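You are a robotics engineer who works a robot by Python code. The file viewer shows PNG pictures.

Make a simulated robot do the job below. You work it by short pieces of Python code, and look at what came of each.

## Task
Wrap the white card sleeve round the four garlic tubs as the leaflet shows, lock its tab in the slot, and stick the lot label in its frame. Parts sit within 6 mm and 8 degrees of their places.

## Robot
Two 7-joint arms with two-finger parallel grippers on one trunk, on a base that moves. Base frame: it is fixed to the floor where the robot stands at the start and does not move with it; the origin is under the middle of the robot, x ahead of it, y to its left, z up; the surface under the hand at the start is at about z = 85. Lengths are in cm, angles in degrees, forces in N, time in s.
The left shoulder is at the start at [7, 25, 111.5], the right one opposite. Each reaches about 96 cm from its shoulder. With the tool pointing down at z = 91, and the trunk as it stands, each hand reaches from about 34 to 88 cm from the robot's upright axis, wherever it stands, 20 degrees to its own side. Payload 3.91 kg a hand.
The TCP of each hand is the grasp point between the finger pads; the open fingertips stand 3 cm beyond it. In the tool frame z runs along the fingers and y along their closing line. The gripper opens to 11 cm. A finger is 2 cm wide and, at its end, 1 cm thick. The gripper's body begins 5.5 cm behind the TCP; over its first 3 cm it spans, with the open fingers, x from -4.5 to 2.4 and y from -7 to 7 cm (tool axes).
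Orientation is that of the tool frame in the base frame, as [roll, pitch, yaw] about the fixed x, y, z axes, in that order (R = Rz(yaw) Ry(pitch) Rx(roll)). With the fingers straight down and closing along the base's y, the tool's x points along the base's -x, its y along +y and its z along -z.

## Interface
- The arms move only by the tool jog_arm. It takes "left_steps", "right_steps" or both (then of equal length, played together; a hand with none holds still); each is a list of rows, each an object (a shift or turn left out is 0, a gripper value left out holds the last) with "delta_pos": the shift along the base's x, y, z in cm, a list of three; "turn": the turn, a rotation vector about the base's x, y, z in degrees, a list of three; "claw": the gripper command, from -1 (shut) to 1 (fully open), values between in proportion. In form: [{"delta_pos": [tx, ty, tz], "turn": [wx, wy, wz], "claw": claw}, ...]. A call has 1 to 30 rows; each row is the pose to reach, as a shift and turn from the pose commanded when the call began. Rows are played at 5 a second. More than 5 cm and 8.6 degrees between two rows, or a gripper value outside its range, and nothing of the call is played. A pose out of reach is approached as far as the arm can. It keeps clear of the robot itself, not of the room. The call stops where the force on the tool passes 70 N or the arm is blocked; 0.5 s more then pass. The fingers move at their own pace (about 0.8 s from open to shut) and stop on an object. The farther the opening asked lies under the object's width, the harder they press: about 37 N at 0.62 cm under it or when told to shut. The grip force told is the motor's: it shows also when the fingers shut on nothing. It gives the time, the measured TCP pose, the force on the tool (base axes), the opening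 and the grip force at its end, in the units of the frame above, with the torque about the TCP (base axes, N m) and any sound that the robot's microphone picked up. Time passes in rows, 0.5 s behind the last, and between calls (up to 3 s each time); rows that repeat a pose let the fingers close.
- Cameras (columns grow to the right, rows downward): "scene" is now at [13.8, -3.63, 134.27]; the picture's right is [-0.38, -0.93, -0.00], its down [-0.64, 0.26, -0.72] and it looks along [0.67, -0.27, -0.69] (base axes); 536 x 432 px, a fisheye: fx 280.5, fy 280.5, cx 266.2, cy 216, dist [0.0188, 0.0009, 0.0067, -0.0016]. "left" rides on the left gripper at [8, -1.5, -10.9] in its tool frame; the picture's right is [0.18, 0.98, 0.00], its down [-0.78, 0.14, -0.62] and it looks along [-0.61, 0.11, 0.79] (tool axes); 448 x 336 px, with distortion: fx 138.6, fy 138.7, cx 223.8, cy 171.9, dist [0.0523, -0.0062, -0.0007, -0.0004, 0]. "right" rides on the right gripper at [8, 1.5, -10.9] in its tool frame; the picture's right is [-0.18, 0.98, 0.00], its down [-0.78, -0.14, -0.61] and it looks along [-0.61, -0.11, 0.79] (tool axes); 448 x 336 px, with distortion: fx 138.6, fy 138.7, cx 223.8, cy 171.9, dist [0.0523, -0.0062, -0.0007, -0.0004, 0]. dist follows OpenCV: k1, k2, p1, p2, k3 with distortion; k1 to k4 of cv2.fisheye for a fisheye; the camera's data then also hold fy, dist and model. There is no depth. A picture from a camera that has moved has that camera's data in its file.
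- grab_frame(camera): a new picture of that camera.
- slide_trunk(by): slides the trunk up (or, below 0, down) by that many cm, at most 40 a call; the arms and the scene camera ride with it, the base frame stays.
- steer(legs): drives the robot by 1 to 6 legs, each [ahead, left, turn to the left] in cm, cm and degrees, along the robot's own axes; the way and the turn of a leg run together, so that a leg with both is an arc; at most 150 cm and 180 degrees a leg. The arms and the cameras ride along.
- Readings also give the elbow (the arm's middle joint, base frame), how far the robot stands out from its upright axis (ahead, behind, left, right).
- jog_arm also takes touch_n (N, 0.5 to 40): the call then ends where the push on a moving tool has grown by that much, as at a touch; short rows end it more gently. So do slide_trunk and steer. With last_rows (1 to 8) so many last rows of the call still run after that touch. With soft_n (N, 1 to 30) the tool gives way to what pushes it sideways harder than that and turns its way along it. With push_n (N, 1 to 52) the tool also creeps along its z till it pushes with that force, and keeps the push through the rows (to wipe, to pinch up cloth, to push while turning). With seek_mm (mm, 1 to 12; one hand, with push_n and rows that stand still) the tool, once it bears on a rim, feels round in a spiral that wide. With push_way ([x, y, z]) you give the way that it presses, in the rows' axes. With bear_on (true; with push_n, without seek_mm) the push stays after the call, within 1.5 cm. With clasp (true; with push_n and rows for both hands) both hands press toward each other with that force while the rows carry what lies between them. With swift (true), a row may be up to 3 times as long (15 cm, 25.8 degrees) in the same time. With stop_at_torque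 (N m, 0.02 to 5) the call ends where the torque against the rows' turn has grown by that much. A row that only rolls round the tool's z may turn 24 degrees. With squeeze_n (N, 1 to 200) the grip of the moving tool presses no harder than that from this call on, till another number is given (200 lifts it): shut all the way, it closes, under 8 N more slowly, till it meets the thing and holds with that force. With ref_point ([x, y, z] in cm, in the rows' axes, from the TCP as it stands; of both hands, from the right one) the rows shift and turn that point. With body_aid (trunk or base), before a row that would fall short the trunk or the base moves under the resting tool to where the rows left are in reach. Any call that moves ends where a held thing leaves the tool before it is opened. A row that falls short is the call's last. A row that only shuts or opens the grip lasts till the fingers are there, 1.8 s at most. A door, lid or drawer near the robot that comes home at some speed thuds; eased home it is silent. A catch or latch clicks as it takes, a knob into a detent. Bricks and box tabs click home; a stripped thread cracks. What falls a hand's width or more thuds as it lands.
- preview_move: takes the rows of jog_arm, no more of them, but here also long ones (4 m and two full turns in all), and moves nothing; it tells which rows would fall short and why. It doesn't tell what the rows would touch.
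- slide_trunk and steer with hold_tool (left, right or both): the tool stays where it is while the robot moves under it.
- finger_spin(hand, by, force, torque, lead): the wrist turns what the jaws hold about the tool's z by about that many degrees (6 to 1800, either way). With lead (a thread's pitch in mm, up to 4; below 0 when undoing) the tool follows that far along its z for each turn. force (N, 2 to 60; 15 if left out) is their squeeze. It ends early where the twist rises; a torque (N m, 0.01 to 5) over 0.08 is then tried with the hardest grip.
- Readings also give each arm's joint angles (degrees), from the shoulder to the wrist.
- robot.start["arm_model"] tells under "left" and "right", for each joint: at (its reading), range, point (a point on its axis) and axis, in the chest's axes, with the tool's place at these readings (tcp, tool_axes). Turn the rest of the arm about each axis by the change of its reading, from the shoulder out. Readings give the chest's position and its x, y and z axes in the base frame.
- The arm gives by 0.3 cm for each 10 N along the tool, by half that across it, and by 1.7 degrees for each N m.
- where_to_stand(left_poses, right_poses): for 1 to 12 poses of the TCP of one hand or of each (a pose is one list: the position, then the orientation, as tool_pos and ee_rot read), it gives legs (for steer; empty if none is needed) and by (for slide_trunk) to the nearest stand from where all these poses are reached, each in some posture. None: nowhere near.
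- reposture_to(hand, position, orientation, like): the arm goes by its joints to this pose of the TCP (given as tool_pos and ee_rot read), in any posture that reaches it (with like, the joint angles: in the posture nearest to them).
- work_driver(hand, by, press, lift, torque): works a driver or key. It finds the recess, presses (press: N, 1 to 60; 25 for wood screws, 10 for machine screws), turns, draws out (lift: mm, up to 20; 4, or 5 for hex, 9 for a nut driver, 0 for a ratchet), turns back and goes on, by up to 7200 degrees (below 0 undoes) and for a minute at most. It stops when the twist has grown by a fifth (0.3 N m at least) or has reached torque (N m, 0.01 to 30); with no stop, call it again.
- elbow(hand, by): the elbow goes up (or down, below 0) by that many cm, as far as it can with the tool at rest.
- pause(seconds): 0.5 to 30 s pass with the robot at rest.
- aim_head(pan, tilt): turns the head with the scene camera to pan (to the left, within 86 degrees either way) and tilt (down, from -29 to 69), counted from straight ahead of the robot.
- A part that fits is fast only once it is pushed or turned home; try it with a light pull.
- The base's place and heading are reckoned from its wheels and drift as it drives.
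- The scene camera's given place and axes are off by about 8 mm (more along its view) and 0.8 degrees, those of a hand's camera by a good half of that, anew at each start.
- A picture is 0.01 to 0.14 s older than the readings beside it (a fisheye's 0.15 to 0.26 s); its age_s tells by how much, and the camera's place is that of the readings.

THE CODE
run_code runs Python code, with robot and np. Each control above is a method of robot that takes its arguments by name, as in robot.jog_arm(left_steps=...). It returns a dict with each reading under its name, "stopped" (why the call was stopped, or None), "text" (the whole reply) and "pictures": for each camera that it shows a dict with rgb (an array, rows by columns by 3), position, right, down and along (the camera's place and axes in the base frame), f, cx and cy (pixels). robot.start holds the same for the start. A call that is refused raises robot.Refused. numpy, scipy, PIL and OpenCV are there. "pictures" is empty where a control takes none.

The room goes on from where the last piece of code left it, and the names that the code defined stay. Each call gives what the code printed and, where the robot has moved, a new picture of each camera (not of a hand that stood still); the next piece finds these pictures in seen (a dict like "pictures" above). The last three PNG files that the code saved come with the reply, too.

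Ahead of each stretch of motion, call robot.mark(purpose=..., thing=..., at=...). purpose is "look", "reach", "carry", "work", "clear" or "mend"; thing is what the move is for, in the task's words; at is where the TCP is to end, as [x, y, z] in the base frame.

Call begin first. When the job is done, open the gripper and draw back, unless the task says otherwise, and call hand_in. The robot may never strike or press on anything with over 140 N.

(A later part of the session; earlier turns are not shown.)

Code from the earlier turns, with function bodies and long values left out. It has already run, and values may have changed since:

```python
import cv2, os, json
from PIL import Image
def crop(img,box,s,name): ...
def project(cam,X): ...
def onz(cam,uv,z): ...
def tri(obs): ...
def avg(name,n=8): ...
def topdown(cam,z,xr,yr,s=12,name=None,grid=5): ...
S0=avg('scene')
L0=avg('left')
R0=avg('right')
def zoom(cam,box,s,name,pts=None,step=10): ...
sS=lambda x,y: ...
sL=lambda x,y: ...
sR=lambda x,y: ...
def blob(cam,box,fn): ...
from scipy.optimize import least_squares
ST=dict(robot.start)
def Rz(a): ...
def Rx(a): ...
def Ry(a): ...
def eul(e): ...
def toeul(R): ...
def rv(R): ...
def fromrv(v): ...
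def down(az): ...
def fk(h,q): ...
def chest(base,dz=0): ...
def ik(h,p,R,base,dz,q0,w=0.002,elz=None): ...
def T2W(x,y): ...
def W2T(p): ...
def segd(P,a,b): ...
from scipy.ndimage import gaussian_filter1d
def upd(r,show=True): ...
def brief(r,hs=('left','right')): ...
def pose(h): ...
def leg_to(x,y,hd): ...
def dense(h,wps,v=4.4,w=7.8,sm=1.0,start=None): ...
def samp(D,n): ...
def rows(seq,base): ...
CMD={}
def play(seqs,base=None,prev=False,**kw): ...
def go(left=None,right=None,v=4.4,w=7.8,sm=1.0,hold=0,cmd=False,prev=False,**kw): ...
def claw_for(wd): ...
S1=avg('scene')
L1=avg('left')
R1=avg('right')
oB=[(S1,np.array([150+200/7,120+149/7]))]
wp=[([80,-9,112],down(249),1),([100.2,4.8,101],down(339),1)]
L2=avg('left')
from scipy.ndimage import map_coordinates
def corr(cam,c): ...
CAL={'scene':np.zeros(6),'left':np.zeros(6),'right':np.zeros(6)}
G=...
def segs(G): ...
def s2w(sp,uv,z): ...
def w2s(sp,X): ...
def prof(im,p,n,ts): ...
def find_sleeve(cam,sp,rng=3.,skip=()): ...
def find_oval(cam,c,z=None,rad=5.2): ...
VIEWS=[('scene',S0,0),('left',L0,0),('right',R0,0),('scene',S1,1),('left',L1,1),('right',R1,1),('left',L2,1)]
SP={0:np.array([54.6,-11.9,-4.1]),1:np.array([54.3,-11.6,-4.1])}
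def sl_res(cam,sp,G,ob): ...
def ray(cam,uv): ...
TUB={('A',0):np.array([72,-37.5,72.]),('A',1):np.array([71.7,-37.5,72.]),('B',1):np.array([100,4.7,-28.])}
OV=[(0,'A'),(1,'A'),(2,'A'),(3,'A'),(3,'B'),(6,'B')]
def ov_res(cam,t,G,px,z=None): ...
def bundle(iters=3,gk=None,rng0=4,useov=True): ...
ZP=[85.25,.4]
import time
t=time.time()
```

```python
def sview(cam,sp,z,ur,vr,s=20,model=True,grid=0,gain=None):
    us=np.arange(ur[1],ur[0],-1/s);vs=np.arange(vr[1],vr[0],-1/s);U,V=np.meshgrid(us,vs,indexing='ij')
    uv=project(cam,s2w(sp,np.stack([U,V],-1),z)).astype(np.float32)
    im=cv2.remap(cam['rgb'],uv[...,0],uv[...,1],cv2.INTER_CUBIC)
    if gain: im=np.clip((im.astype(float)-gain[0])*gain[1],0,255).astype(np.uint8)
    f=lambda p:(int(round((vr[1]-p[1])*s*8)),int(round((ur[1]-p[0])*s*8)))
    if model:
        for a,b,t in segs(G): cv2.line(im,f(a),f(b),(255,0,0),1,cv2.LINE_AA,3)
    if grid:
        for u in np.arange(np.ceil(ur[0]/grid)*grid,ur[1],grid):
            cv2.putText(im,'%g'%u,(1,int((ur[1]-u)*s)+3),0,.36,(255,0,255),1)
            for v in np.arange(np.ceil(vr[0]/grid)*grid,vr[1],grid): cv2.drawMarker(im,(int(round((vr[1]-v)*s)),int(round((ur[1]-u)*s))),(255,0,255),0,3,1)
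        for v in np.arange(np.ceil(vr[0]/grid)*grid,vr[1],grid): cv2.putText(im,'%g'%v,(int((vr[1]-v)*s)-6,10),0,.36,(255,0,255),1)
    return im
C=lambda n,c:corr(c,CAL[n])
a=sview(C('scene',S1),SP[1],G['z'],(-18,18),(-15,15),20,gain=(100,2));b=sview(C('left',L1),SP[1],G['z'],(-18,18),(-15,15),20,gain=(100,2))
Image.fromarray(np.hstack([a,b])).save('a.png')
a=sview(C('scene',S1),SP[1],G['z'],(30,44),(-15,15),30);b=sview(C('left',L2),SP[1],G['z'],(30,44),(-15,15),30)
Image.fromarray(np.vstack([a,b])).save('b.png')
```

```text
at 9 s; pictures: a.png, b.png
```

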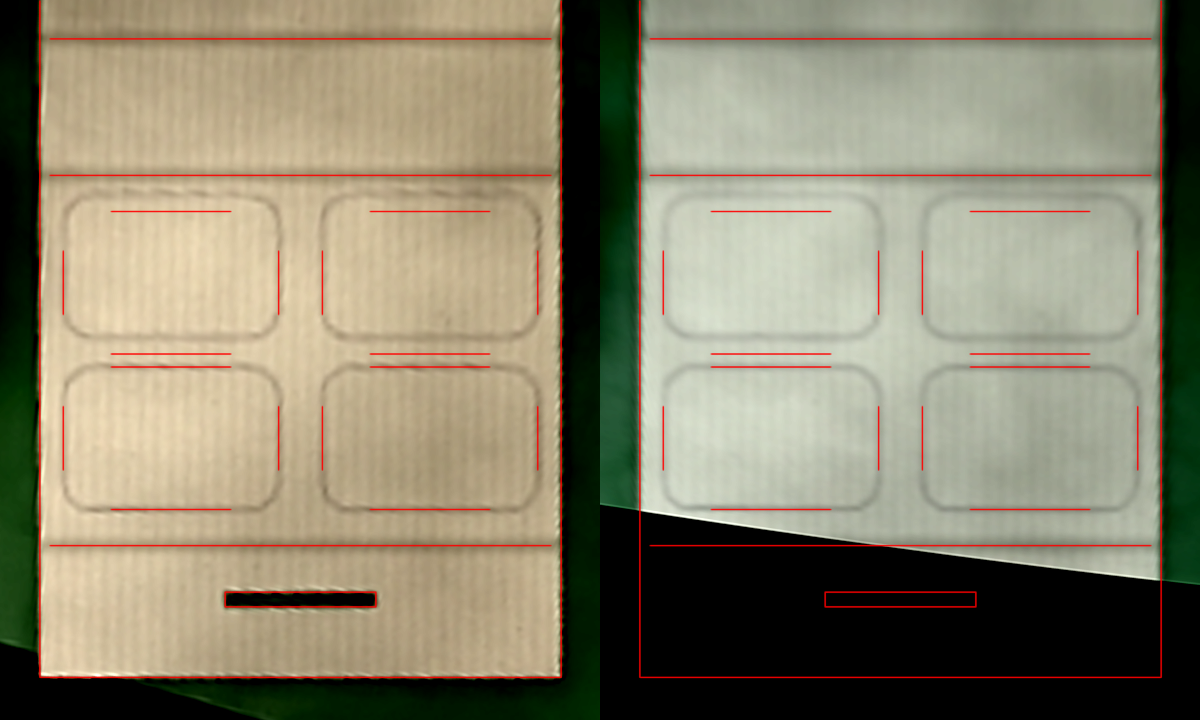

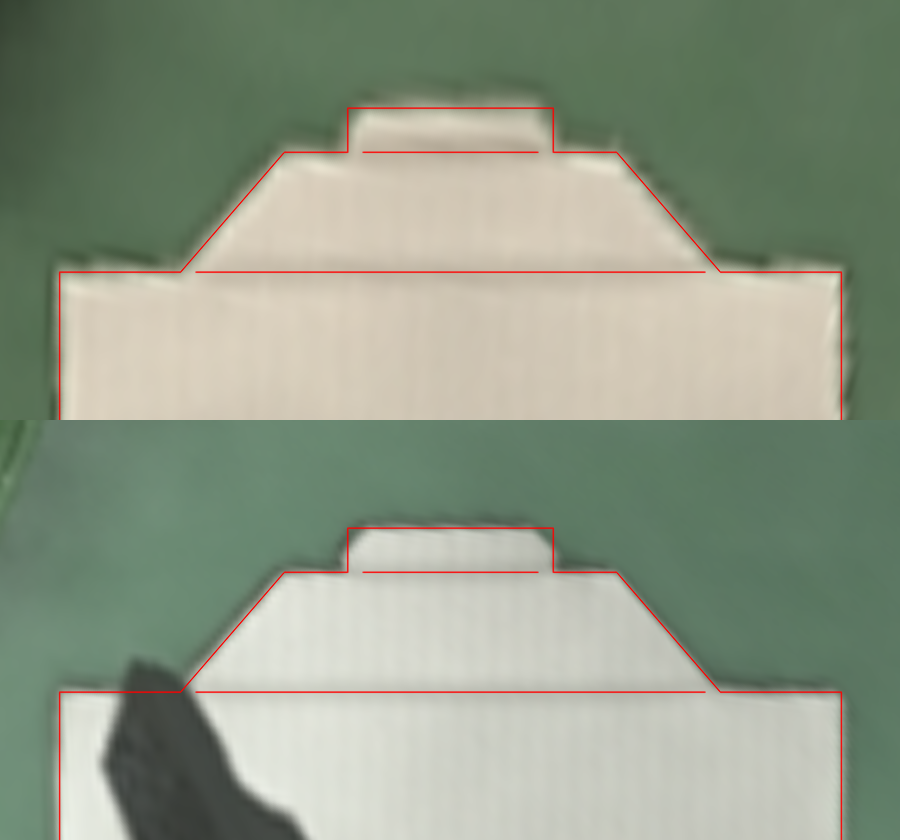

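```python
G.update(o0=.45,ou=4.33,oa=3.6)
def segs(G):
    h=G['Lb']/2;w=G['W']/2;u0=-h-G['H1'];u3=h+G['H2'];u4=u3+G['Lt'];u5=u4+G['Lf'];u6=u5+G['Ltab']
    S=[]
    poly=[(u0,w),(u0,-w),(u4,-w),(u4,-G['Wf0']/2),(u5,-G['Wf1']/2),(u5,-G['Wt']/2),(u6,-G['Wt']/2),(u6,G['Wt']/2),(u5,G['Wt']/2),(u5,G['Wf1']/2),(u4,G['Wf0']/2),(u4,w)]
    for i in range(len(poly)): S.append((poly[i],poly[(i+1)%len(poly)],'e'))
    for u,ww in((-h,w),(h,w),(u3,w),(u4,G['Wf0']/2),(u5,G['Wt']/2)): S.append(((u,-ww+.5),(u,ww-.5),'l'))
    for su in(-1,1):
        for sv in(-1,1):
            cu,cv=G['o0']+su*G['ou'],sv*G['ov']
            for s in(-1,1):
                S.append(((cu+s*G['oa'],cv-3),(cu+s*G['oa'],cv+3),'l')); S.append(((cu-1.6,cv+s*G['ob']),(cu+1.6,cv+s*G['ob']),'l'))
    us=-h-G['us'];a=G['hs']/2;b=G['Ws']/2
    sl=[(us-a,-b),(us-a,b),(us+a,b),(us+a,-b)]
    for i in range(4): S.append((sl[i],sl[(i+1)%4],'e'))
    return S
bundle(2,rng0=2)
a=sview(C('left',L2),TUB[('B',1)],G['zt'],(-8,8),(-7,7),45,model=False,grid=1)
Image.fromarray(a).save('a.png')
# fingers in the tool frame
def toolcam(h,cam,p=None,R=None):
    if p is None: p,R=pose(h)
    d=dict(cam); d['position']=R.T@(cam['position']-p)
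    for k in('right','down','along'): d[k]=R.T@cam[k]
    return d
tc=toolcam('left',C('left',L2)); print(tc['position'])
P3=np.array([[x,y,z] for x in(-1,1) for y in(-6.5,-5.5,5.5,6.5) for z in (3,0)])
zoom(L2,(130,120,320,205),6,'b.png',project(tc,P3))
```

```text
rms [0.14 0.1  0.14 0.15 0.13 0.19 0.12 0.25 0.15 0.22 0.16 0.22 0.26]
{'W': 26.06, 'Lb': 18.51, 'H1': 6.59, 'H2': 6.83, 'Lt': 18.87, 'Lf': 4.0, 'Ltab': 1.47, 'Wf0': 18.0, 'Wf1': 11.08, 'Wt': 6.84, 'us': 2.69, 'Ws': 7.54, 'hs': 0.74, 'ou': 4.29, 'ov': 6.48, 'oa': 3.56, 'ob': 5.38, 'z': 85.05, 'ea': 3.99, 'eb': 2.73, 'zt': 90.8, 'o0': 0.41}
{'scene': array([-0.14,  0.25,  0.61, -0.44, -0.09, -0.3 ]), 'left': array([ 0.11,  0.22, -0.57,  0.12, -0.14, -0.1 ]), 'right': array([ 0.14, -0.26,  0.03,  0.25,  0.07, -0.54])}
{0: array([ 54.06, -11.77,  -3.99]), 1: array([ 54.03, -11.91,  -4.22])}
{('A', 0): array([ 71.69, -37.26,  72.68]), ('A', 1): array([ 71.58, -37.48,  73.13]), ('B', 1): array([ 99.5 ,   4.75, -27.91])}
[[ 0.01  0.01 -0.02 -0.01 -0.   -0.01]
 [-0.02  0.   -0.   -0.   -0.06  0.02]
 [ 0.02  0.01  0.01 -0.01  0.03 -0.01]
 [-0.01 -0.    0.02 -0.01 -0.   -0.  ]
 [ 0.01  0.01 -0.01  0.    0.05 -0.03]
 [-0.01 -0.02 -0.    0.05 -0.02 -0.06]
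 [ 0.01 -0.   -0.    0.01 -0.01 -0.01]]
[  8.28  -1.37 -11.3 ]
at 9 s; pictures: a.png, b.png
```

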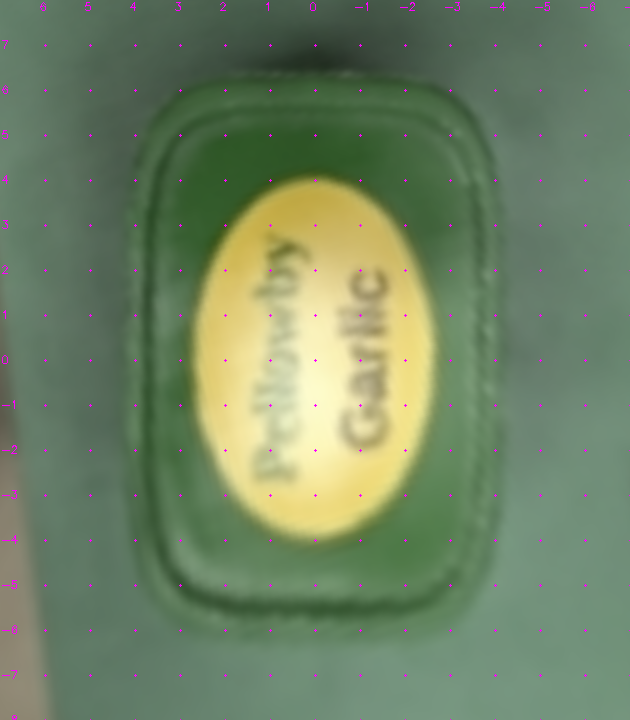

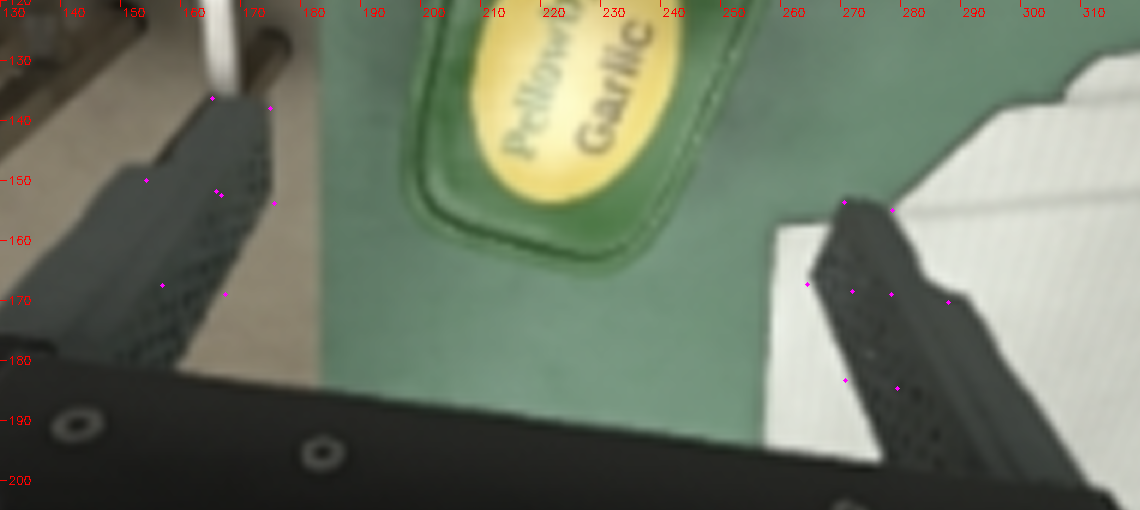

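```python
robot.mark(purpose='reach',thing='far left garlic tub',at=[99.5,4.75,92])
r=go(left=[([99.5,4.75,96.5],down(-27.9),1),([99.5,4.75,92],None,1)],v=3,sm=.7)
r=play({'left':[(*CMD['left'],-1.)]*2},base=CMD,squeeze_n=20)
```

```text
t=10.7 stop=None
 left p=[99.59  4.6  91.77] e=[180.   -0.1 -28.1] F=[-0.3  0.2  0.2] M=[ 0.   -0.02  0.02] open=11.02 grip=0.1 q=[  98.4   32.4 -109.    56.9  -76.1   81.5   15.7] elb=[ 71.28  29.   115.87] ["left joints allow a turn about the tool's z of: [180.0, -160.0]"]
t=12.3 stop=None
 left p=[99.54  4.68 91.71] e=[179.8   0.  -28.1] F=[ 0.1 -0.1 -0.3] M=[-0.07 -0.03 -0.01] open=8.5 grip=17.7 q=[  98.2   32.3 -108.8   56.5  -75.9   81.7   15.4] elb=[ 70.86  28.94 115.48] ["left joints allow a turn about the tool's z of: [180.0, -160.0]"]
at 12 s; pictures: scene, left
```

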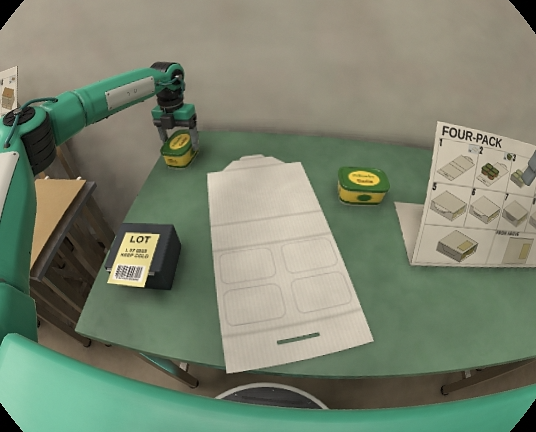

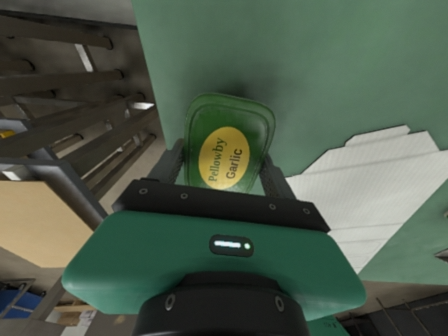

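```python
r=robot.grab_frame(camera='left'); print(r.keys()); print(r['text'])
L3=avg('left')
print(find_oval(C('left',L3),(99.5,4.7))[0])
VIEWS.append(('left',L3,1)); TUB[('B2',1)]=TUB[('B',1)].copy(); OV.append((7,'B2'))
bundle(1,rng0=2)
a=sview(C('left',L3),TUB[('B2',1)],G['zt'],(-8,8),(-7,7),45,model=False,grid=1)
Image.fromarray(a).save('a.png')
```

```text
dict_keys(['stopped', 'text', 'taken', 'pictures'])
taken
[ 99.28   4.71 -28.     4.03   2.66]
rms [0.14 0.11 0.14 0.16 0.13 0.2  0.13 0.14 0.31 0.19 0.25 0.14 0.18 0.24 0.47]
{'W': 26.04, 'Lb': 18.49, 'H1': 6.58, 'H2': 6.83, 'Lt': 18.85, 'Lf': 4.0, 'Ltab': 1.49, 'Wf0': 18.0, 'Wf1': 11.06, 'Wt': 6.81, 'us': 2.69, 'Ws': 7.53, 'hs': 0.73, 'ou': 4.29, 'ov': 6.47, 'oa': 3.56, 'ob': 5.38, 'z': 85.08, 'ea': 4.02, 'eb': 2.7, 'zt': 90.78, 'o0': 0.41}
{'scene': array([-0.14,  0.24,  0.63, -0.44, -0.08, -0.32]), 'left': array([ 0.14,  0.18, -0.58,  0.09, -0.18, -0.16]), 'right': array([ 0.15, -0.25,  0.03,  0.27,  0.07, -0.54])}
{0: array([ 54.04, -11.78,  -3.98]), 1: array([ 54.01, -11.93,  -4.22])}
{('A', 0): array([ 71.71, -37.26,  72.61]), ('A', 1): array([ 71.6 , -37.52,  72.81]), ('B', 1): array([ 99.47,   4.73, -27.77]), ('B2', 1): array([ 99.35,   4.69, -27.73])}
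[[ 0.01  0.01 -0.02 -0.01 -0.01 -0.01]
 [-0.02 -0.    0.    0.01 -0.06  0.03]
 [ 0.02  0.01  0.01 -0.01  0.03 -0.02]
 [-0.01 -0.    0.02 -0.01  0.   -0.01]
 [ 0.01  0.01 -0.01  0.    0.06 -0.02]
 [-0.01 -0.02 -0.    0.05 -0.02 -0.05]
 [ 0.02  0.03  0.   -0.03 -0.    0.03]
 [-0.01 -0.03 -0.    0.03 -0.02 -0.07]]
at 12 s; pictures: a.png
```

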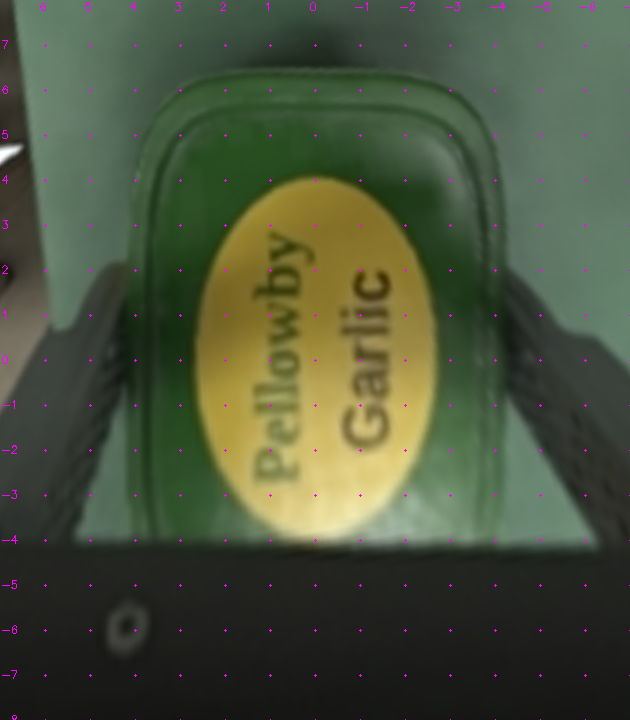

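```python
def spot(k,su,sv,z,du=0): return s2w(SP[k],[G['o0']+su*G['ou']+du,sv*G['ov']],z)
p,R=pose('left'); off=R.T@(np.array([*TUB[('B2',1)][:2],p[2]])-p); print(off)
Rp=down(SP[1][2]-90-.3); tgt=spot(1,1,1,91.9)-Rp@off; print(tgt)
CMD['left']=(np.array([99.55,4.7,91.7]),down(-28))
robot.mark(purpose='carry',thing='garlic tub to rear left outline',at=list(tgt))
r=go(left=[([99,4.4,96.5],None),([74,-5.5,97],down(-80)),(tgt+[0,0,2.2],Rp)],cmd=True,v=4,sm=1.2)
L4=avg('left');S4=avg('scene')
print(L4['position'])
```

```text
[-0.17  0.08  0.  ]
[59.25 -5.99 91.9 ]
t=14.3 stop=stopped in row 8 (left hand): the held thing left the tool; the commanded pose is now the measured one
 left p=[86.17 -0.54 97.13] e=[179.7  -0.2 -55.2] F=[-0.3 -0.4  0.7] M=[ 0.03 -0.01 -0.02] open=5.51 grip=0.0 q=[ 106.    38.  -106.8   86.3  -76.9   83.9   12.1] elb=[ 70.12  33.09 119.92] ["left joints allow a turn about the tool's z of: [180.0, -160.0]", 'stopped in row 8 (left hand): the held thing left the tool; the commanded pose is now the measured one']
[ 91.91  -6.4  108.18]
at 16 s; pictures: scene, left
```

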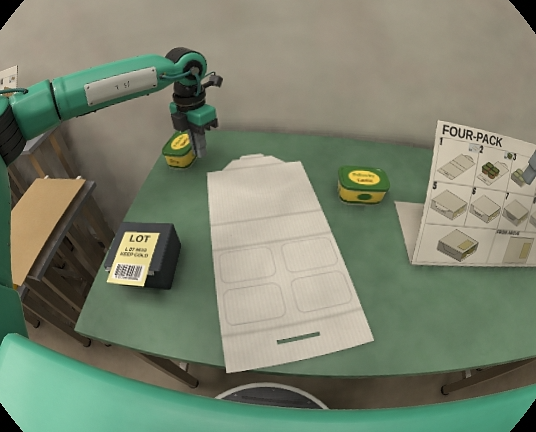

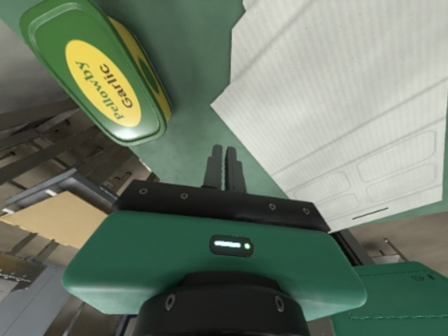

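```python
L4=avg('left');S4=avg('scene')
print(r['text'])
print(find_oval(C('left',L4),(97,4))[0],find_oval(C('scene',S4),(98,4.7))[0])
zoom(L4,(0,0,260,200),4,'a.png',step=20)
a=zoom(S1,(150,120,220,180),8,None);b=zoom(S4,(150,120,220,180),8,None)
Image.fromarray(np.hstack([a,b])).save('b.png')
```

```text
clock: 14.3
left_tool_pos: [86.17, -0.54, 97.13]
left_ee_rot: [179.7, -0.2, -55.2]
left_force: [-0.3, -0.4, 0.7]
left_moment: [0.03, -0.01, -0.02]
left_opening: 5.51
left_gripper_force: 0.0
left_joint angles: [106.0, 38.0, -106.8, 86.3, -76.9, 83.9, 12.1]
left_elbow: [70.12, 33.09, 119.92]
right_tool_pos: [42.06, -55.23, 115.09]
right_ee_rot: [180.0, -0.1, 158.6]
right_force: [-0.1, 0.4, 0.4]
right_moment: [-0.03, -0.01, -0.01]
right_opening: 10.99
right_gripper_force: 0.0
right_joint angles: [121.3, 75.1, -89.8, 109.0, -71.2, 115.7, -141.9]
right_elbow: [9.48, -62.92, 117.66]
left joints allow a turn about the tool's z of: [180.0, -160.0]
trunk travel left (down, up): [-55.0, 39.0]
robot x, y, heading: [16.21, 2.35, -21.8]
stands out: [76.3, 29.0, 56.3, 70.4]
chest position: [16.65, 2.23, 111.24]
chest axes: [[0.9307, -0.3657, -0.0041], [0.3657, 0.9307, 0.0002], [0.0038, -0.0017, 1.0]]
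head pan, tilt: [6.0, 47.9]
stopped in row 8 (left hand): the held thing left the tool; the commanded pose is now the measured one
[ 98.81   4.36 -30.81   3.85   2.69] [ 98.83   4.25 -18.36   3.96   2.58]
at 16 s; pictures: a.png, b.png
```

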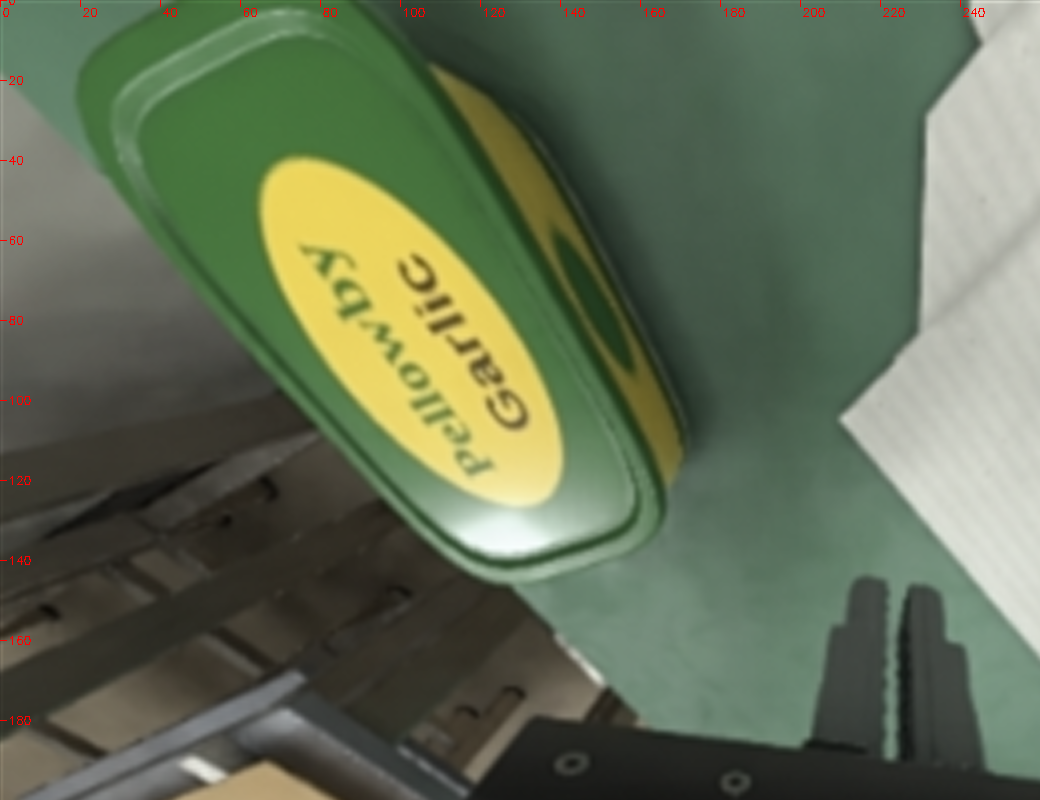

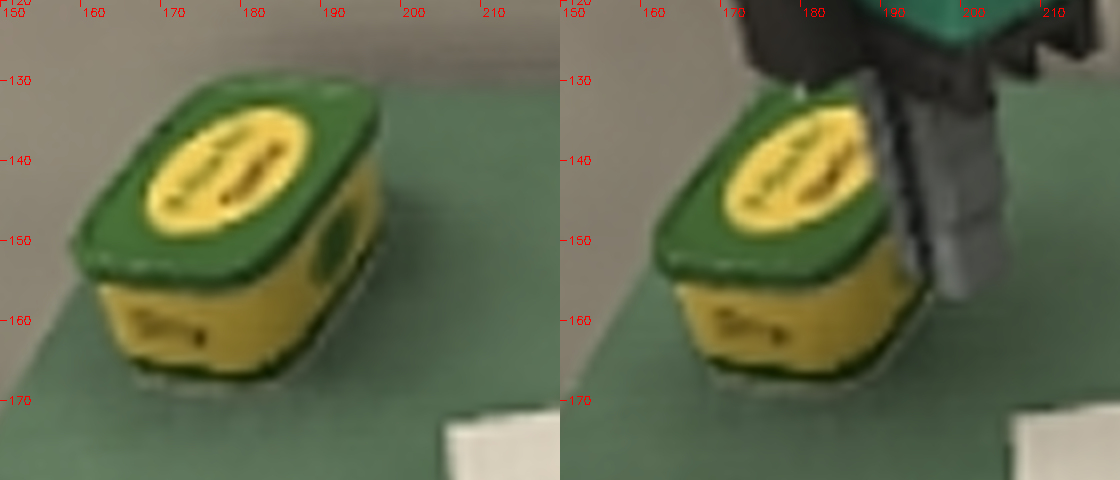

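```python
tB=np.array([98.75,4.35,-30.3])
Image.fromarray(sview(C('left',L4),tB,G['zt'],(-8,8),(-7,7),35,model=False,grid=1)).save('a.png')
robot.mark(purpose='mend',thing='far left garlic tub',at=[98.75,4.35,90.5])
r=go(left=[([91,1.4,97.2],down(-45),1),([98.75,4.35,96.5],down(-30.3),1)],cmd=True,v=3.5,sm=.8)
L5=avg('left',4); t=find_oval(C('left',L5),tB)[0]; print(t)
```

```text
t=18.3 stop=None
 left p=[98.74  4.41 96.66] e=[-179.8    0.   -30.5] F=[ 0.1 -0.2 -0.6] M=[0.01 0.03 0.  ] open=10.95 grip=0.0 q=[ 101.9   32.9 -107.2   58.5  -76.2   86.1   14.6] elb=[ 70.71  29.12 117.61] ["left joints allow a turn about the tool's z of: [180.0, -160.0]"]
[ 98.92   4.26 -27.82   3.96   2.67]
at 18 s; pictures: scene, left, a.png
```

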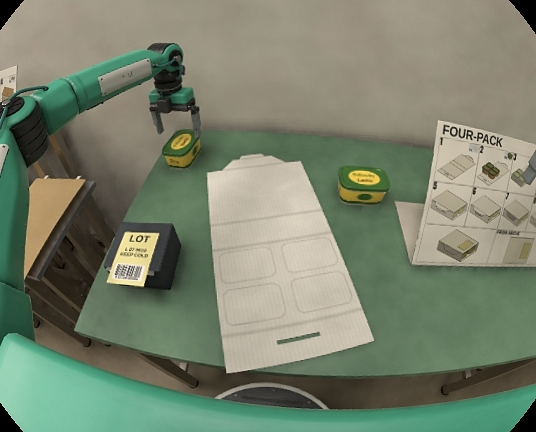

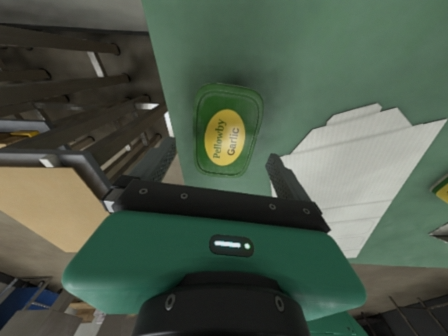

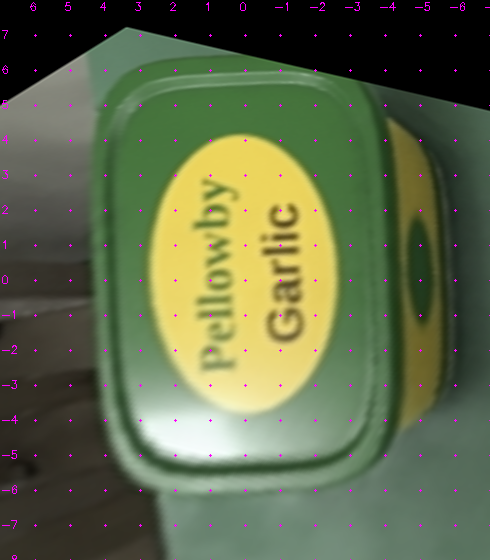

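```python
robot.mark(purpose='mend',thing='far left garlic tub',at=[98.92,4.26,90.4])
r=go(left=[([98.92,4.26,94],down(-27.9),1),([98.92,4.26,90.4],None,1)],cmd=True,v=3,sm=.7)
r=play({'left':[(*CMD['left'],-1.)]*4},base=CMD,squeeze_n=35)
F0=np.array(ST['left_force']); L6=avg('left',3); print(find_oval(C('left',L6),(98.9,4.3))[0])
robot.mark(purpose='carry',thing='garlic tub to rear left outline',at=list(tgt))
r=go(left=[(CMD['left'][0]+[0,0,1.5],None)],cmd=True,v=.6,sm=.5,hold=3)
L7=avg('left',3); print(find_oval(C('left',L7),(98.9,4.3),G['zt']+1.5)[0])
```

```text
t=19.8 stop=None
 left p=[98.91  4.2  90.31] e=[-179.6    0.2  -28.2] F=[ 0.8 -0.5  0.2] M=[ 0.04 -0.03 -0.04] open=10.95 grip=0.1 q=[  97.    32.6 -107.8   58.3  -77.8   81.3   17.1] elb=[ 71.32  29.03 114.84] ["left joints allow a turn about the tool's z of: [190.0, -160.0]"]
t=20.9 stop=None
 left p=[98.95  4.24 90.31] e=[-179.7    0.2  -27.8] F=[0.5 0.1 0.4] M=[0.02 0.19 0.  ] open=8.47 grip=36.9 q=[  97.    32.6 -107.9   58.1  -77.8   81.4   17.4] elb=[ 71.32  29.03 114.84] ["left joints allow a turn about the tool's z of: [190.0, -160.0]"]
[ 99.1    4.1  -27.07   3.58   2.74]
t=22.4 stop=None
 left p=[98.96  4.17 91.99] e=[-179.7    0.3  -27.8] F=[ 0.5 -0.2 -3.3] M=[-0.05 -0.01  0.01] open=8.47 grip=37.1 q=[  98.1   32.6 -107.5   58.3  -77.6   82.7   17.5] elb=[ 71.06  29.11 115.52] ["left joints allow a turn about the tool's z of: [190.0, -160.0]"]
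[ 99.12   4.01 -27.07   3.58   2.72]
at 22 s; pictures: scene, left
```

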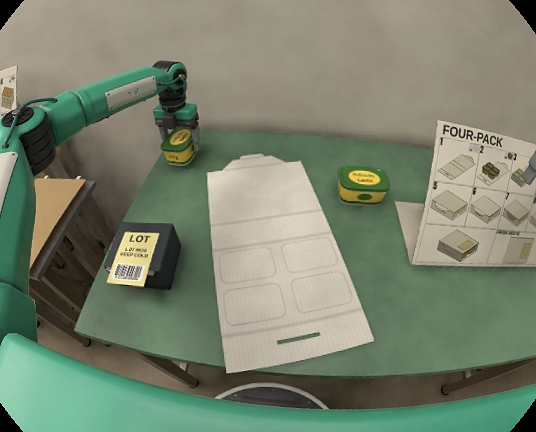

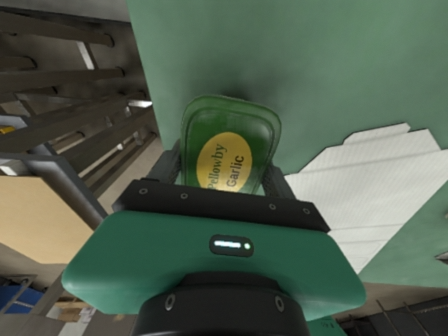

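```python
Rp=down(SP[1][2]-90); tgt=spot(1,1,1,90.55); print(tgt)
r=go(left=[([98,4,94],None),([74,-5.5,95],down(-80)),(tgt+[0,0,2.2],Rp)],cmd=True,v=3.5,sm=1.5)
L8=avg('left');S8=avg('scene')
```

```text
[59.18 -5.82 90.55]
t=26.0 stop=None
 left p=[58.91 -5.94 92.78] e=[-179.6    0.2  -94.4] F=[ 0.1 -0.7 -3.3] M=[ 0.02 -0.01 -0.01] open=8.47 grip=37.6 q=[ 104.6   31.5 -104.3  125.1  -84.    77.7   18.5] elb=[ 70.7   28.7  119.54] ["left joints allow a turn about the tool's z of: [190.0, -150.0]"]
at 26 s; pictures: scene, left
```

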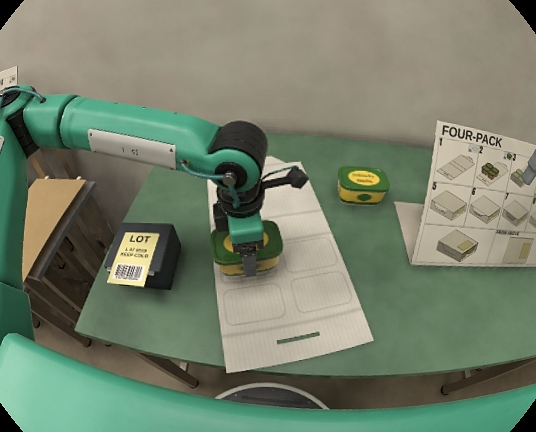

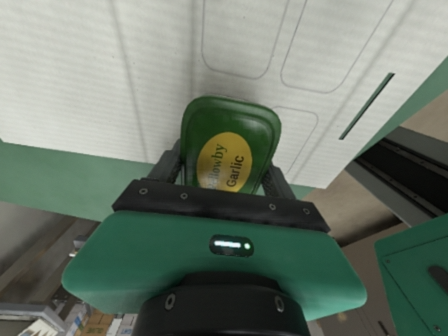

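```python
def oval_pts(cam,t,z,rng=4):
    im=cam['rgb'].astype(float);H,Wd=im.shape[:2];out=[];ts=np.arange(-rng-2,rng+2.01,.25)
    for a in np.linspace(0,2*np.pi,60,endpoint=False):
        e=lambda a,k=1:project(cam,s2w(t,[k*G['ea']*np.cos(a),k*G['eb']*np.sin(a)],z))
        p=e(a);tt=e(a+.02)-p;tt/=np.linalg.norm(tt)+1e-9;n=np.array([-tt[1],tt[0]]);n*=np.sign(n@(e(a,.9)-p))
        if not(6<p[0]<Wd-7 and 6<p[1]<H-7): continue
        pr=prof(im,p,n,ts);g=pr[:,0];dg=gaussian_filter1d(g,2,order=1);k=np.argmax(dg[8:-8])+8
        i=pr[k+7];o=pr[k-8]
        if dg[k]<3 or k in(8,len(ts)-9) or i[0]-i[2]<30 or o[1]-o[2]<14 or o[1]-o[0]<6: continue
        out.append(p+n*(ts[k]+.125*(dg[k-1]-dg[k+1])/(dg[k-1]-2*dg[k]+dg[k+1])))
    return np.array(out)
def fit_oval(cam,t,z,freez=False):
    x=np.r_[t,z]
    for rng in(7,3,2):
        px=oval_pts(cam,x[:3],x[3],rng)
        f=lambda y:np.r_[ov_res(cam,y[:3],G,px,y[3]),(y[3]-z)*(.5 if freez else 100)]
        s=least_squares(f,x,loss='soft_l1',f_scale=.4);x=s.x
    return x,len(px),round(float(np.sqrt(np.mean(s.fun**2))),2)
def fit_sleeve(cam,sp,skip=(),freez=False,rngs=(5,2.5,2)):
    x=np.r_[sp,G['z']]
    for rng in rngs:
        ob=find_sleeve(cam,x[:3],rng,skip)
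        f=lambda y:np.r_[sl_res(cam,y[:3],dict(G,z=y[3]),ob),(y[3]-G['z'])*(.5 if freez else 1000)]
        s=least_squares(f,x,loss='cauchy',f_scale=.4);x=s.x
    return x,len(ob),round(float(np.median(abs(s.fun))),2)
c8=C('left',L8)
print(fit_sleeve(c8,SP[1]),fit_sleeve(c8,SP[1],freez=True),fit_sleeve(C('scene',S8),SP[1]))
for cc,t0,z in((C('left',L6),[99,4.2,-28],90.8),(C('left',L7),[99,4.2,-28],92.4),(c8,[59.1,-5.9,-94.3],93.2)): print(fit_oval(cc,t0,z),fit_oval(cc,t0,z,True),cc['position'])
print(L8['position'],toolcam('left',L8)['position'])
```

```text
(array([ 54.01, -11.8 ,  -4.26,  85.08]), 121, 0.16) (array([ 54.01, -11.8 ,  -4.26,  85.08]), 121, 0.16) (array([ 53.99, -12.  ,  -4.24,  85.08]), 201, 0.1)
(array([ 98.86,   4.24, -27.78,  90.8 ]), 44, 0.34) (array([ 98.8 ,   4.25, -28.  ,  90.65]), 44, 0.11) [106.8    1.49 101.8 ]
(array([ 98.9 ,   4.14, -27.65,  92.4 ]), 43, 0.58) (array([ 98.79,   4.17, -27.72,  92.11]), 43, 0.09) [106.82   1.41 103.24]
(array([ 58.88,  -5.91, -94.55,  93.2 ]), 43, 0.28) (array([ 58.87,  -5.86, -94.53,  93.06]), 43, 0.09) [ 59.51 -14.29 104.21]
[ 59.63 -14.07 103.64] [  8.01  -1.42 -10.88]
at 26 s; pictures: none, as the robot has not moved
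```

```python
SP[1]=np.array([54.01,-11.85,-4.25])
p0=CMD['left'][0]
r=go(left=[(p0+[.2,.12,-1.2],down(-94.1)),(p0+[.2,.12,-2.25],None)],cmd=True,v=.8,sm=.5,touch_n=4)
L9=avg('left',4);c9=C('left',L9)
sp=fit_sleeve(c9,SP[1],freez=True);t=fit_oval(c9,[59.1,-5.8,-94.3],91,True);print(sp,t,w2s(sp[0],[*t[0][:2],0]))
```

```text
t=27.9 stop=stopped in row 4 (left hand): the force on the tool changed by as much as was asked; the commanded pose now lies on the row's line, as far along as the tool got
 left p=[59.29 -5.64 90.72] e=[-179.8    0.2  -94.5] F=[ 0.   0.  -3.6] M=[0.   0.   0.01] open=8.47 grip=37.1 q=[ 102.5   31.6 -105.9  124.9  -86.9   76.6   18.5] elb=[ 70.91  28.42 118.75] ["left joints allow a turn about the tool's z of: [190.0, -150.0]", "stopped in row 4 (left hand): the force on the tool changed by as much as was asked; the commanded pose now lies on the row's line, as far along as the tool got"]
(array([ 53.92, -11.75,  -4.18,  85.01]), 113, 0.15) (array([ 59.1 ,  -5.58, -94.34,  90.87]), 43, 0.11) [4.71 6.52 0.  ]
at 28 s; pictures: scene, left
```

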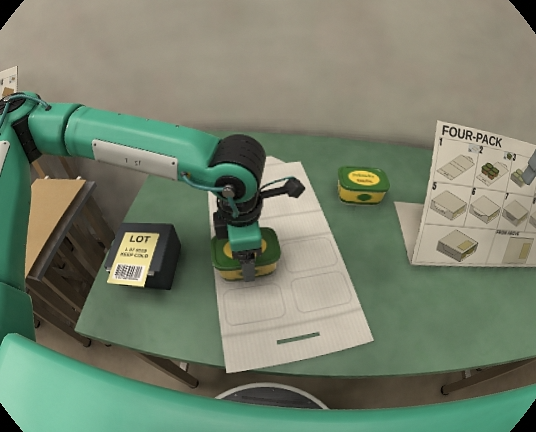

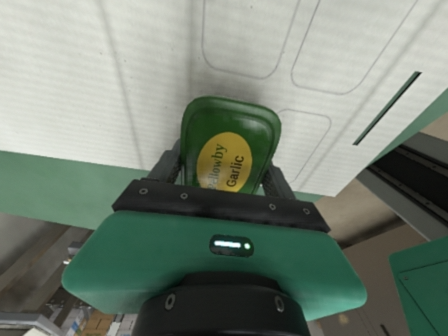

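```python
a=zoom(L1,(0,20,170,190),5,None,step=10)
Image.fromarray(a).save('a.png')
X,e=tri([(C('scene',S0),np.array([350.5,101.])),(C('scene',S1),np.array([435.5,120.7])),(C('left',L1),np.array([92.,176.5]))]);print(X,W2T(X),e)
print(W2T([71.6,-37.5]))
```

```text
[ 63.2  -44.22 111.27] [ 74.88 -18.5  111.27] [array([ 0.3, -0.1]), array([-0.6,  0. ]), array([-0.5, -0.1])]
[80.3  -9.21  0.  ]
at 28 s; pictures: a.png
```

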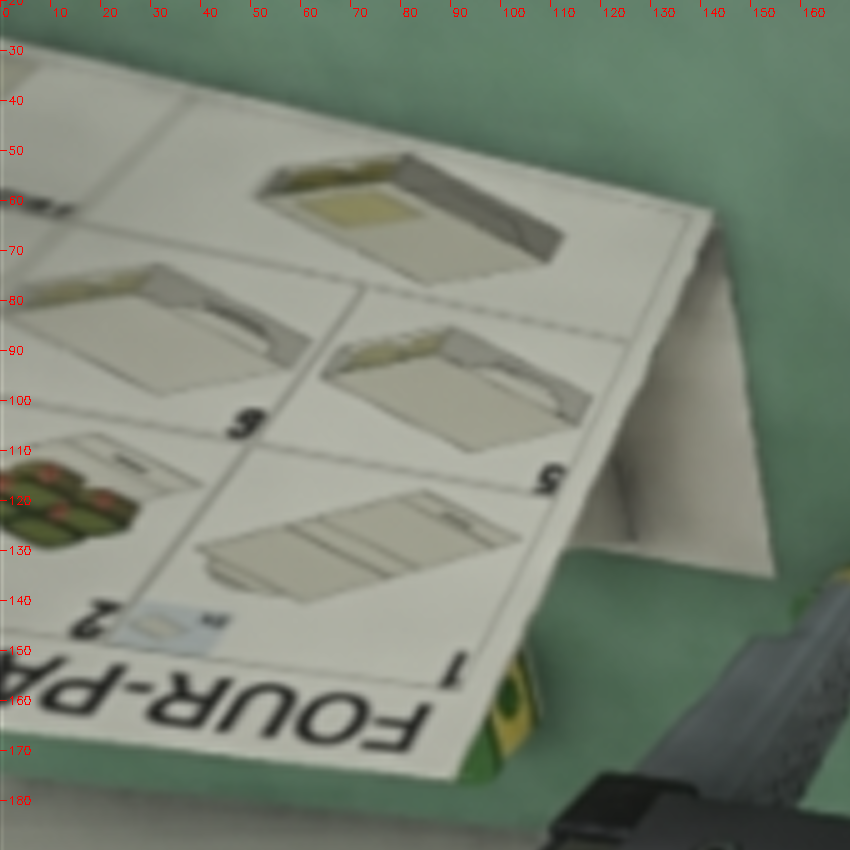

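```python
p,R=pose('left')
robot.mark(purpose='clear',thing='garlic tub on rear left outline',at=list(p+[0,0,5.5]))
r=play({'left':[(p+[0,0,-.15],R,-1.),(p+[0,0,-.15],R,1.),(p+[0,0,-.15],R,1.)]})
robot.mark(purpose='reach',thing='middle garlic tub',at=[71.6,-37.5,90.4])
r=go(left=[(p+[0,0,5.6],R,1),([*T2W(78,2),97],down(-103),1),([71.6,-37.5,96.5],down(-107.2),1)],cmd=True,v=4,sm=1.)
L10=avg('left',4);c=C('left',L10);S10=avg('scene')
print(fit_oval(c,[71.6,-37.5,-107.2],90.7,True))
cs=C('scene',S10);sp=fit_sleeve(cs,SP[1]);t=fit_oval(cs,[59.1,-5.7,-94],90.9);print(sp,t,w2s(sp[0],[*t[0][:2],0]))
```

```text
t=28.7 stop=None
 left p=[59.42 -5.8  90.6 ] e=[-179.6    0.2  -93.9] F=[ 0.6  0.1 -0.6] M=[-0.05  0.02  0.02] open=10.96 grip=0.0 q=[ 102.4   31.4 -105.9  124.6  -86.9   76.6   18.9] elb=[ 71.03  28.24 118.4 ] ["left joints allow a turn about the tool's z of: [190.0, -150.0]"]
t=31.8 stop=None
 left p=[ 71.61 -37.58  96.45] e=[-179.9   -0.3 -106.5] F=[-0.3 -1.   0. ] M=[0.02 0.01 0.  ] open=10.96 grip=0.1 q=[ 98.  -12.7 -97.8  47.5 -77.7  87.9 -25.6] elb=[ 63.38  -0.96 116.62] ["left joints allow a turn about the tool's z of: [140.0, -200.0]"]
(array([  71.42,  -37.26, -107.96,   90.46]), 59, 0.11)
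(array([ 54.  , -11.95,  -4.26,  85.08]), 261, 0.11) (array([ 59.43,  -6.02, -93.94,  90.9 ]), 60, 0.28) [4.97 6.31 0.  ]
at 32 s; pictures: scene, left
```

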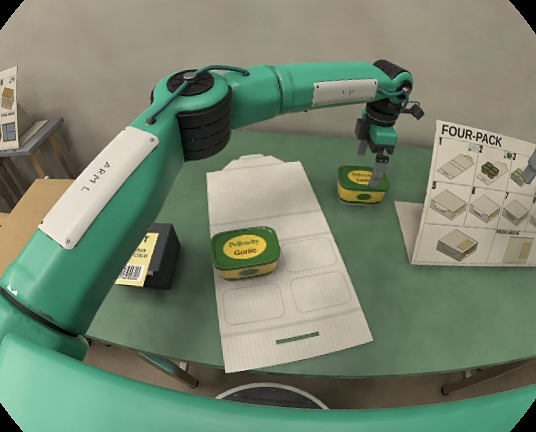

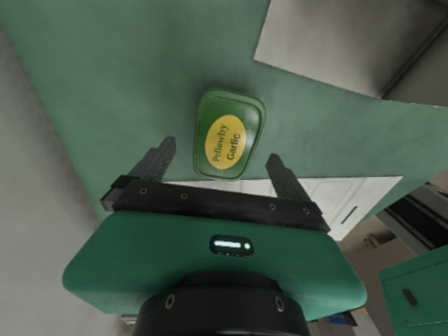

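```python
r=go(left=[([71.48,-37.3,94],down(-108),1),([71.48,-37.3,90.3],None,1)],cmd=True,v=3,sm=.7)
r=play({'left':[(*CMD['left'],-1.)]*3},base=CMD,squeeze_n=35)
L11=avg('left',3);t=fit_oval(C('left',L11),[71.5,-37.3,-108],90.6,True);p,R=pose('left');print(t,R.T@(np.r_[t[0][:2],t[0][3]]-p))
Rp=down(SP[1][2]-90); tgt=spot(1,1,-1,90.5); print(tgt)
robot.mark(purpose='carry',thing='garlic tub to rear right outline',at=list(tgt))
r=go(left=[([71.6,-37,93.6],None),([68,-27,94],down(-100)),(tgt+[0,-.5,2.2],Rp)],cmd=True,v=2.8,sm=1.3)
L12=avg('left',4);c=C('left',L12)
sp=fit_sleeve(c,SP[1],freez=True);t=fit_oval(c,[tgt[0],tgt[1]-.5,-94.3],93,True);print(sp,t,w2s(sp[0],[*t[0][:2],0]))
```

```text
t=33.1 stop=None
 left p=[ 71.49 -37.49  90.29] e=[ 179.9   -0.1 -107.4] F=[-0.9 -0.5 -0.6] M=[ 0.02 -0.02  0.01] open=10.96 grip=0.2 q=[  93.3  -12.6 -100.3   48.3  -80.2   83.7  -25.8] elb=[ 63.81  -0.82 113.25] ["left joints allow a turn about the tool's z of: [140.0, -200.0]"]
t=34.0 stop=None
 left p=[ 71.48 -37.52  90.29] e=[ 179.8   -0.1 -107.7] F=[-1.7  0.  -0.5] M=[-0.11 -0.03 -0.02] open=8.46 grip=37.1 q=[  93.3  -12.7 -100.3   48.   -80.2   83.8  -26.4] elb=[ 63.76  -0.96 112.95] ["left joints allow a turn about the tool's z of: [140.0, -200.0]"]
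(array([  71.58,  -37.18, -107.61,   90.66]), 41, 0.1) [-0.35  0.01 -0.37]
[ 58.22 -18.65  90.5 ]
t=36.9 stop=None
 left p=[ 58.28 -19.3   92.5 ] e=[180.   -0.1 -93.9] F=[-0.3  0.  -3.7] M=[ 0.02  0.02 -0.01] open=8.46 grip=36.9 q=[ 102.2   12.4 -102.3  106.5  -81.4   77.3   19.4] elb=[ 70.41  15.3  119.29] ["left joints allow a turn about the tool's z of: [190.0, -190.0]"]
(array([ 53.92, -11.65,  -4.26,  85.15]), 113, 0.1) (array([ 58.04, -18.87, -93.71,  92.88]), 39, 0.09) [ 4.64 -6.89  0.  ]
at 37 s; pictures: scene, left
```

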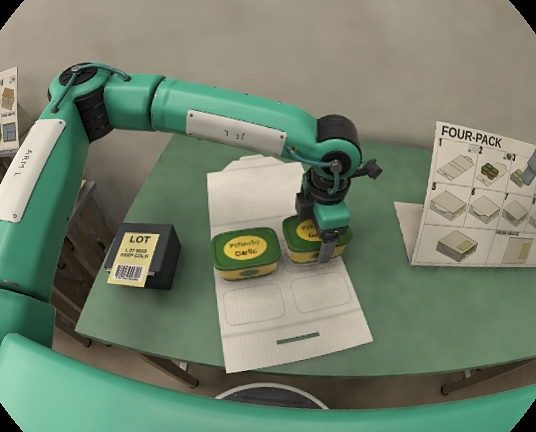

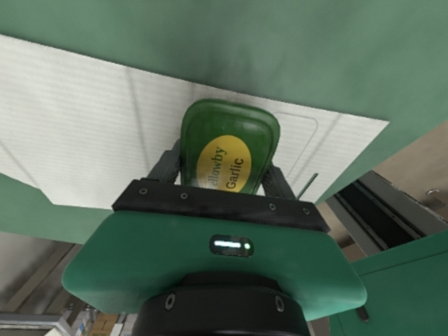

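```python
p0=CMD['left'][0]
r=go(left=[(p0+[.03,.25,-1.2],down(-94.5)),(p0+[.03,.25,-2.15],None)],cmd=True,v=1,sm=.5,hold=2)
L13=avg('left',4);c=C('left',L13)
sp=fit_sleeve(c,SP[1],freez=True);t=fit_oval(c,[tgt[0],tgt[1],-94.3],90.9,True);print(sp,t,w2s(sp[0],[*t[0][:2],0]))
```

```text
t=38.2 stop=None
 left p=[ 58.16 -19.12  90.48] e=[179.9  -0.1 -93.9] F=[-0.9 -1.3  1.6] M=[0.02 0.12 0.  ] open=8.46 grip=36.7 q=[ 100.6   12.5 -103.6  106.6  -83.2   76.1   19.7] elb=[ 70.37  14.98 118.31] ["left joints allow a turn about the tool's z of: [190.0, -190.0]"]
(array([ 53.92, -11.73,  -4.27,  85.06]), 98, 0.11) (array([ 58.08, -18.73, -93.47,  90.86]), 37, 0.1) [ 4.67 -6.66  0.  ]
at 38 s; pictures: scene, left
```

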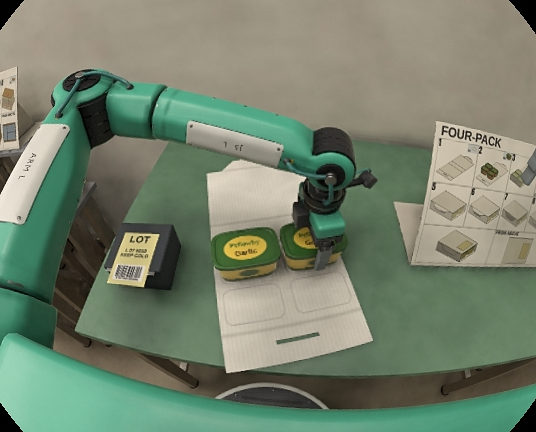

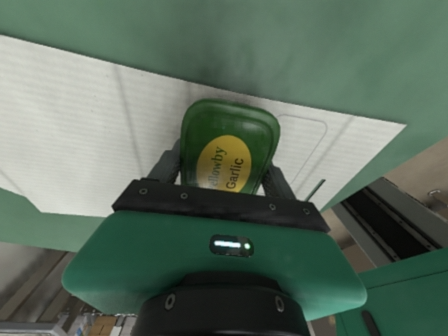

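```python
p,R=CMD['left']
robot.mark(purpose='clear',thing='garlic tub on rear right outline',at=list(p+[0,0,6]))
r=play({'left':[(p,R,1.),(p,R,1.),(p+[0,0,1.5],R,1.),(p+[0,0,4.5],R,1.),(p+[0,0,6],R,1.)]},base=CMD)
robot.mark(purpose='reach',thing='garlic tubs behind the leaflet',at=[72,-72,90.4])
r=upd(robot.slide_trunk(by=30),False);brief(r)
robot.mark(purpose='look',thing='garlic tubs behind the leaflet',at=list(pose('left')[0]))
r=upd(robot.aim_head(pan=-35,tilt=52),False)
S14=avg('scene');R14=avg('right',4)
zoom(S14,(0,0,536,432),2.2,'a.png',step=20)
```

```text
t=40.3 stop=None
 left p=[ 58.16 -18.91  96.51] e=[179.8   0.  -93.9] F=[ 0.1 -0.3 -0.7] M=[0.01 0.01 0.02] open=10.95 grip=0.1 q=[104.8  13.5 -99.1 106.5 -77.7  80.5  18.4] elb=[ 70.09  15.95 121.11] ["left joints allow a turn about the tool's z of: [190.0, -200.0]"]
t=44.6 stop=None
 left p=[ 58.23 -18.91 126.44] e=[179.8   0.  -93.9] F=[-0.1 -0.3 -0.1] M=[-0.02  0.    0.02] open=10.95 grip=0.0 q=[105.2  13.4 -99.2 106.5 -77.3  80.5  18.4] elb=[ 69.8   15.9  151.45]
 right p=[ 41.96 -55.43 144.84] e=[180.   -0.1 158.5] F=[-0.2 -0.4 -0.9] M=[ 0.04  0.02 -0.02] open=10.99 grip=0.1 q=[ 121.8   75.1  -90.3  109.3  -71.1  115.5 -141.7] elb=[  9.17 -63.06 147.67] []
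at 46 s; pictures: scene, right, left, a.png
```

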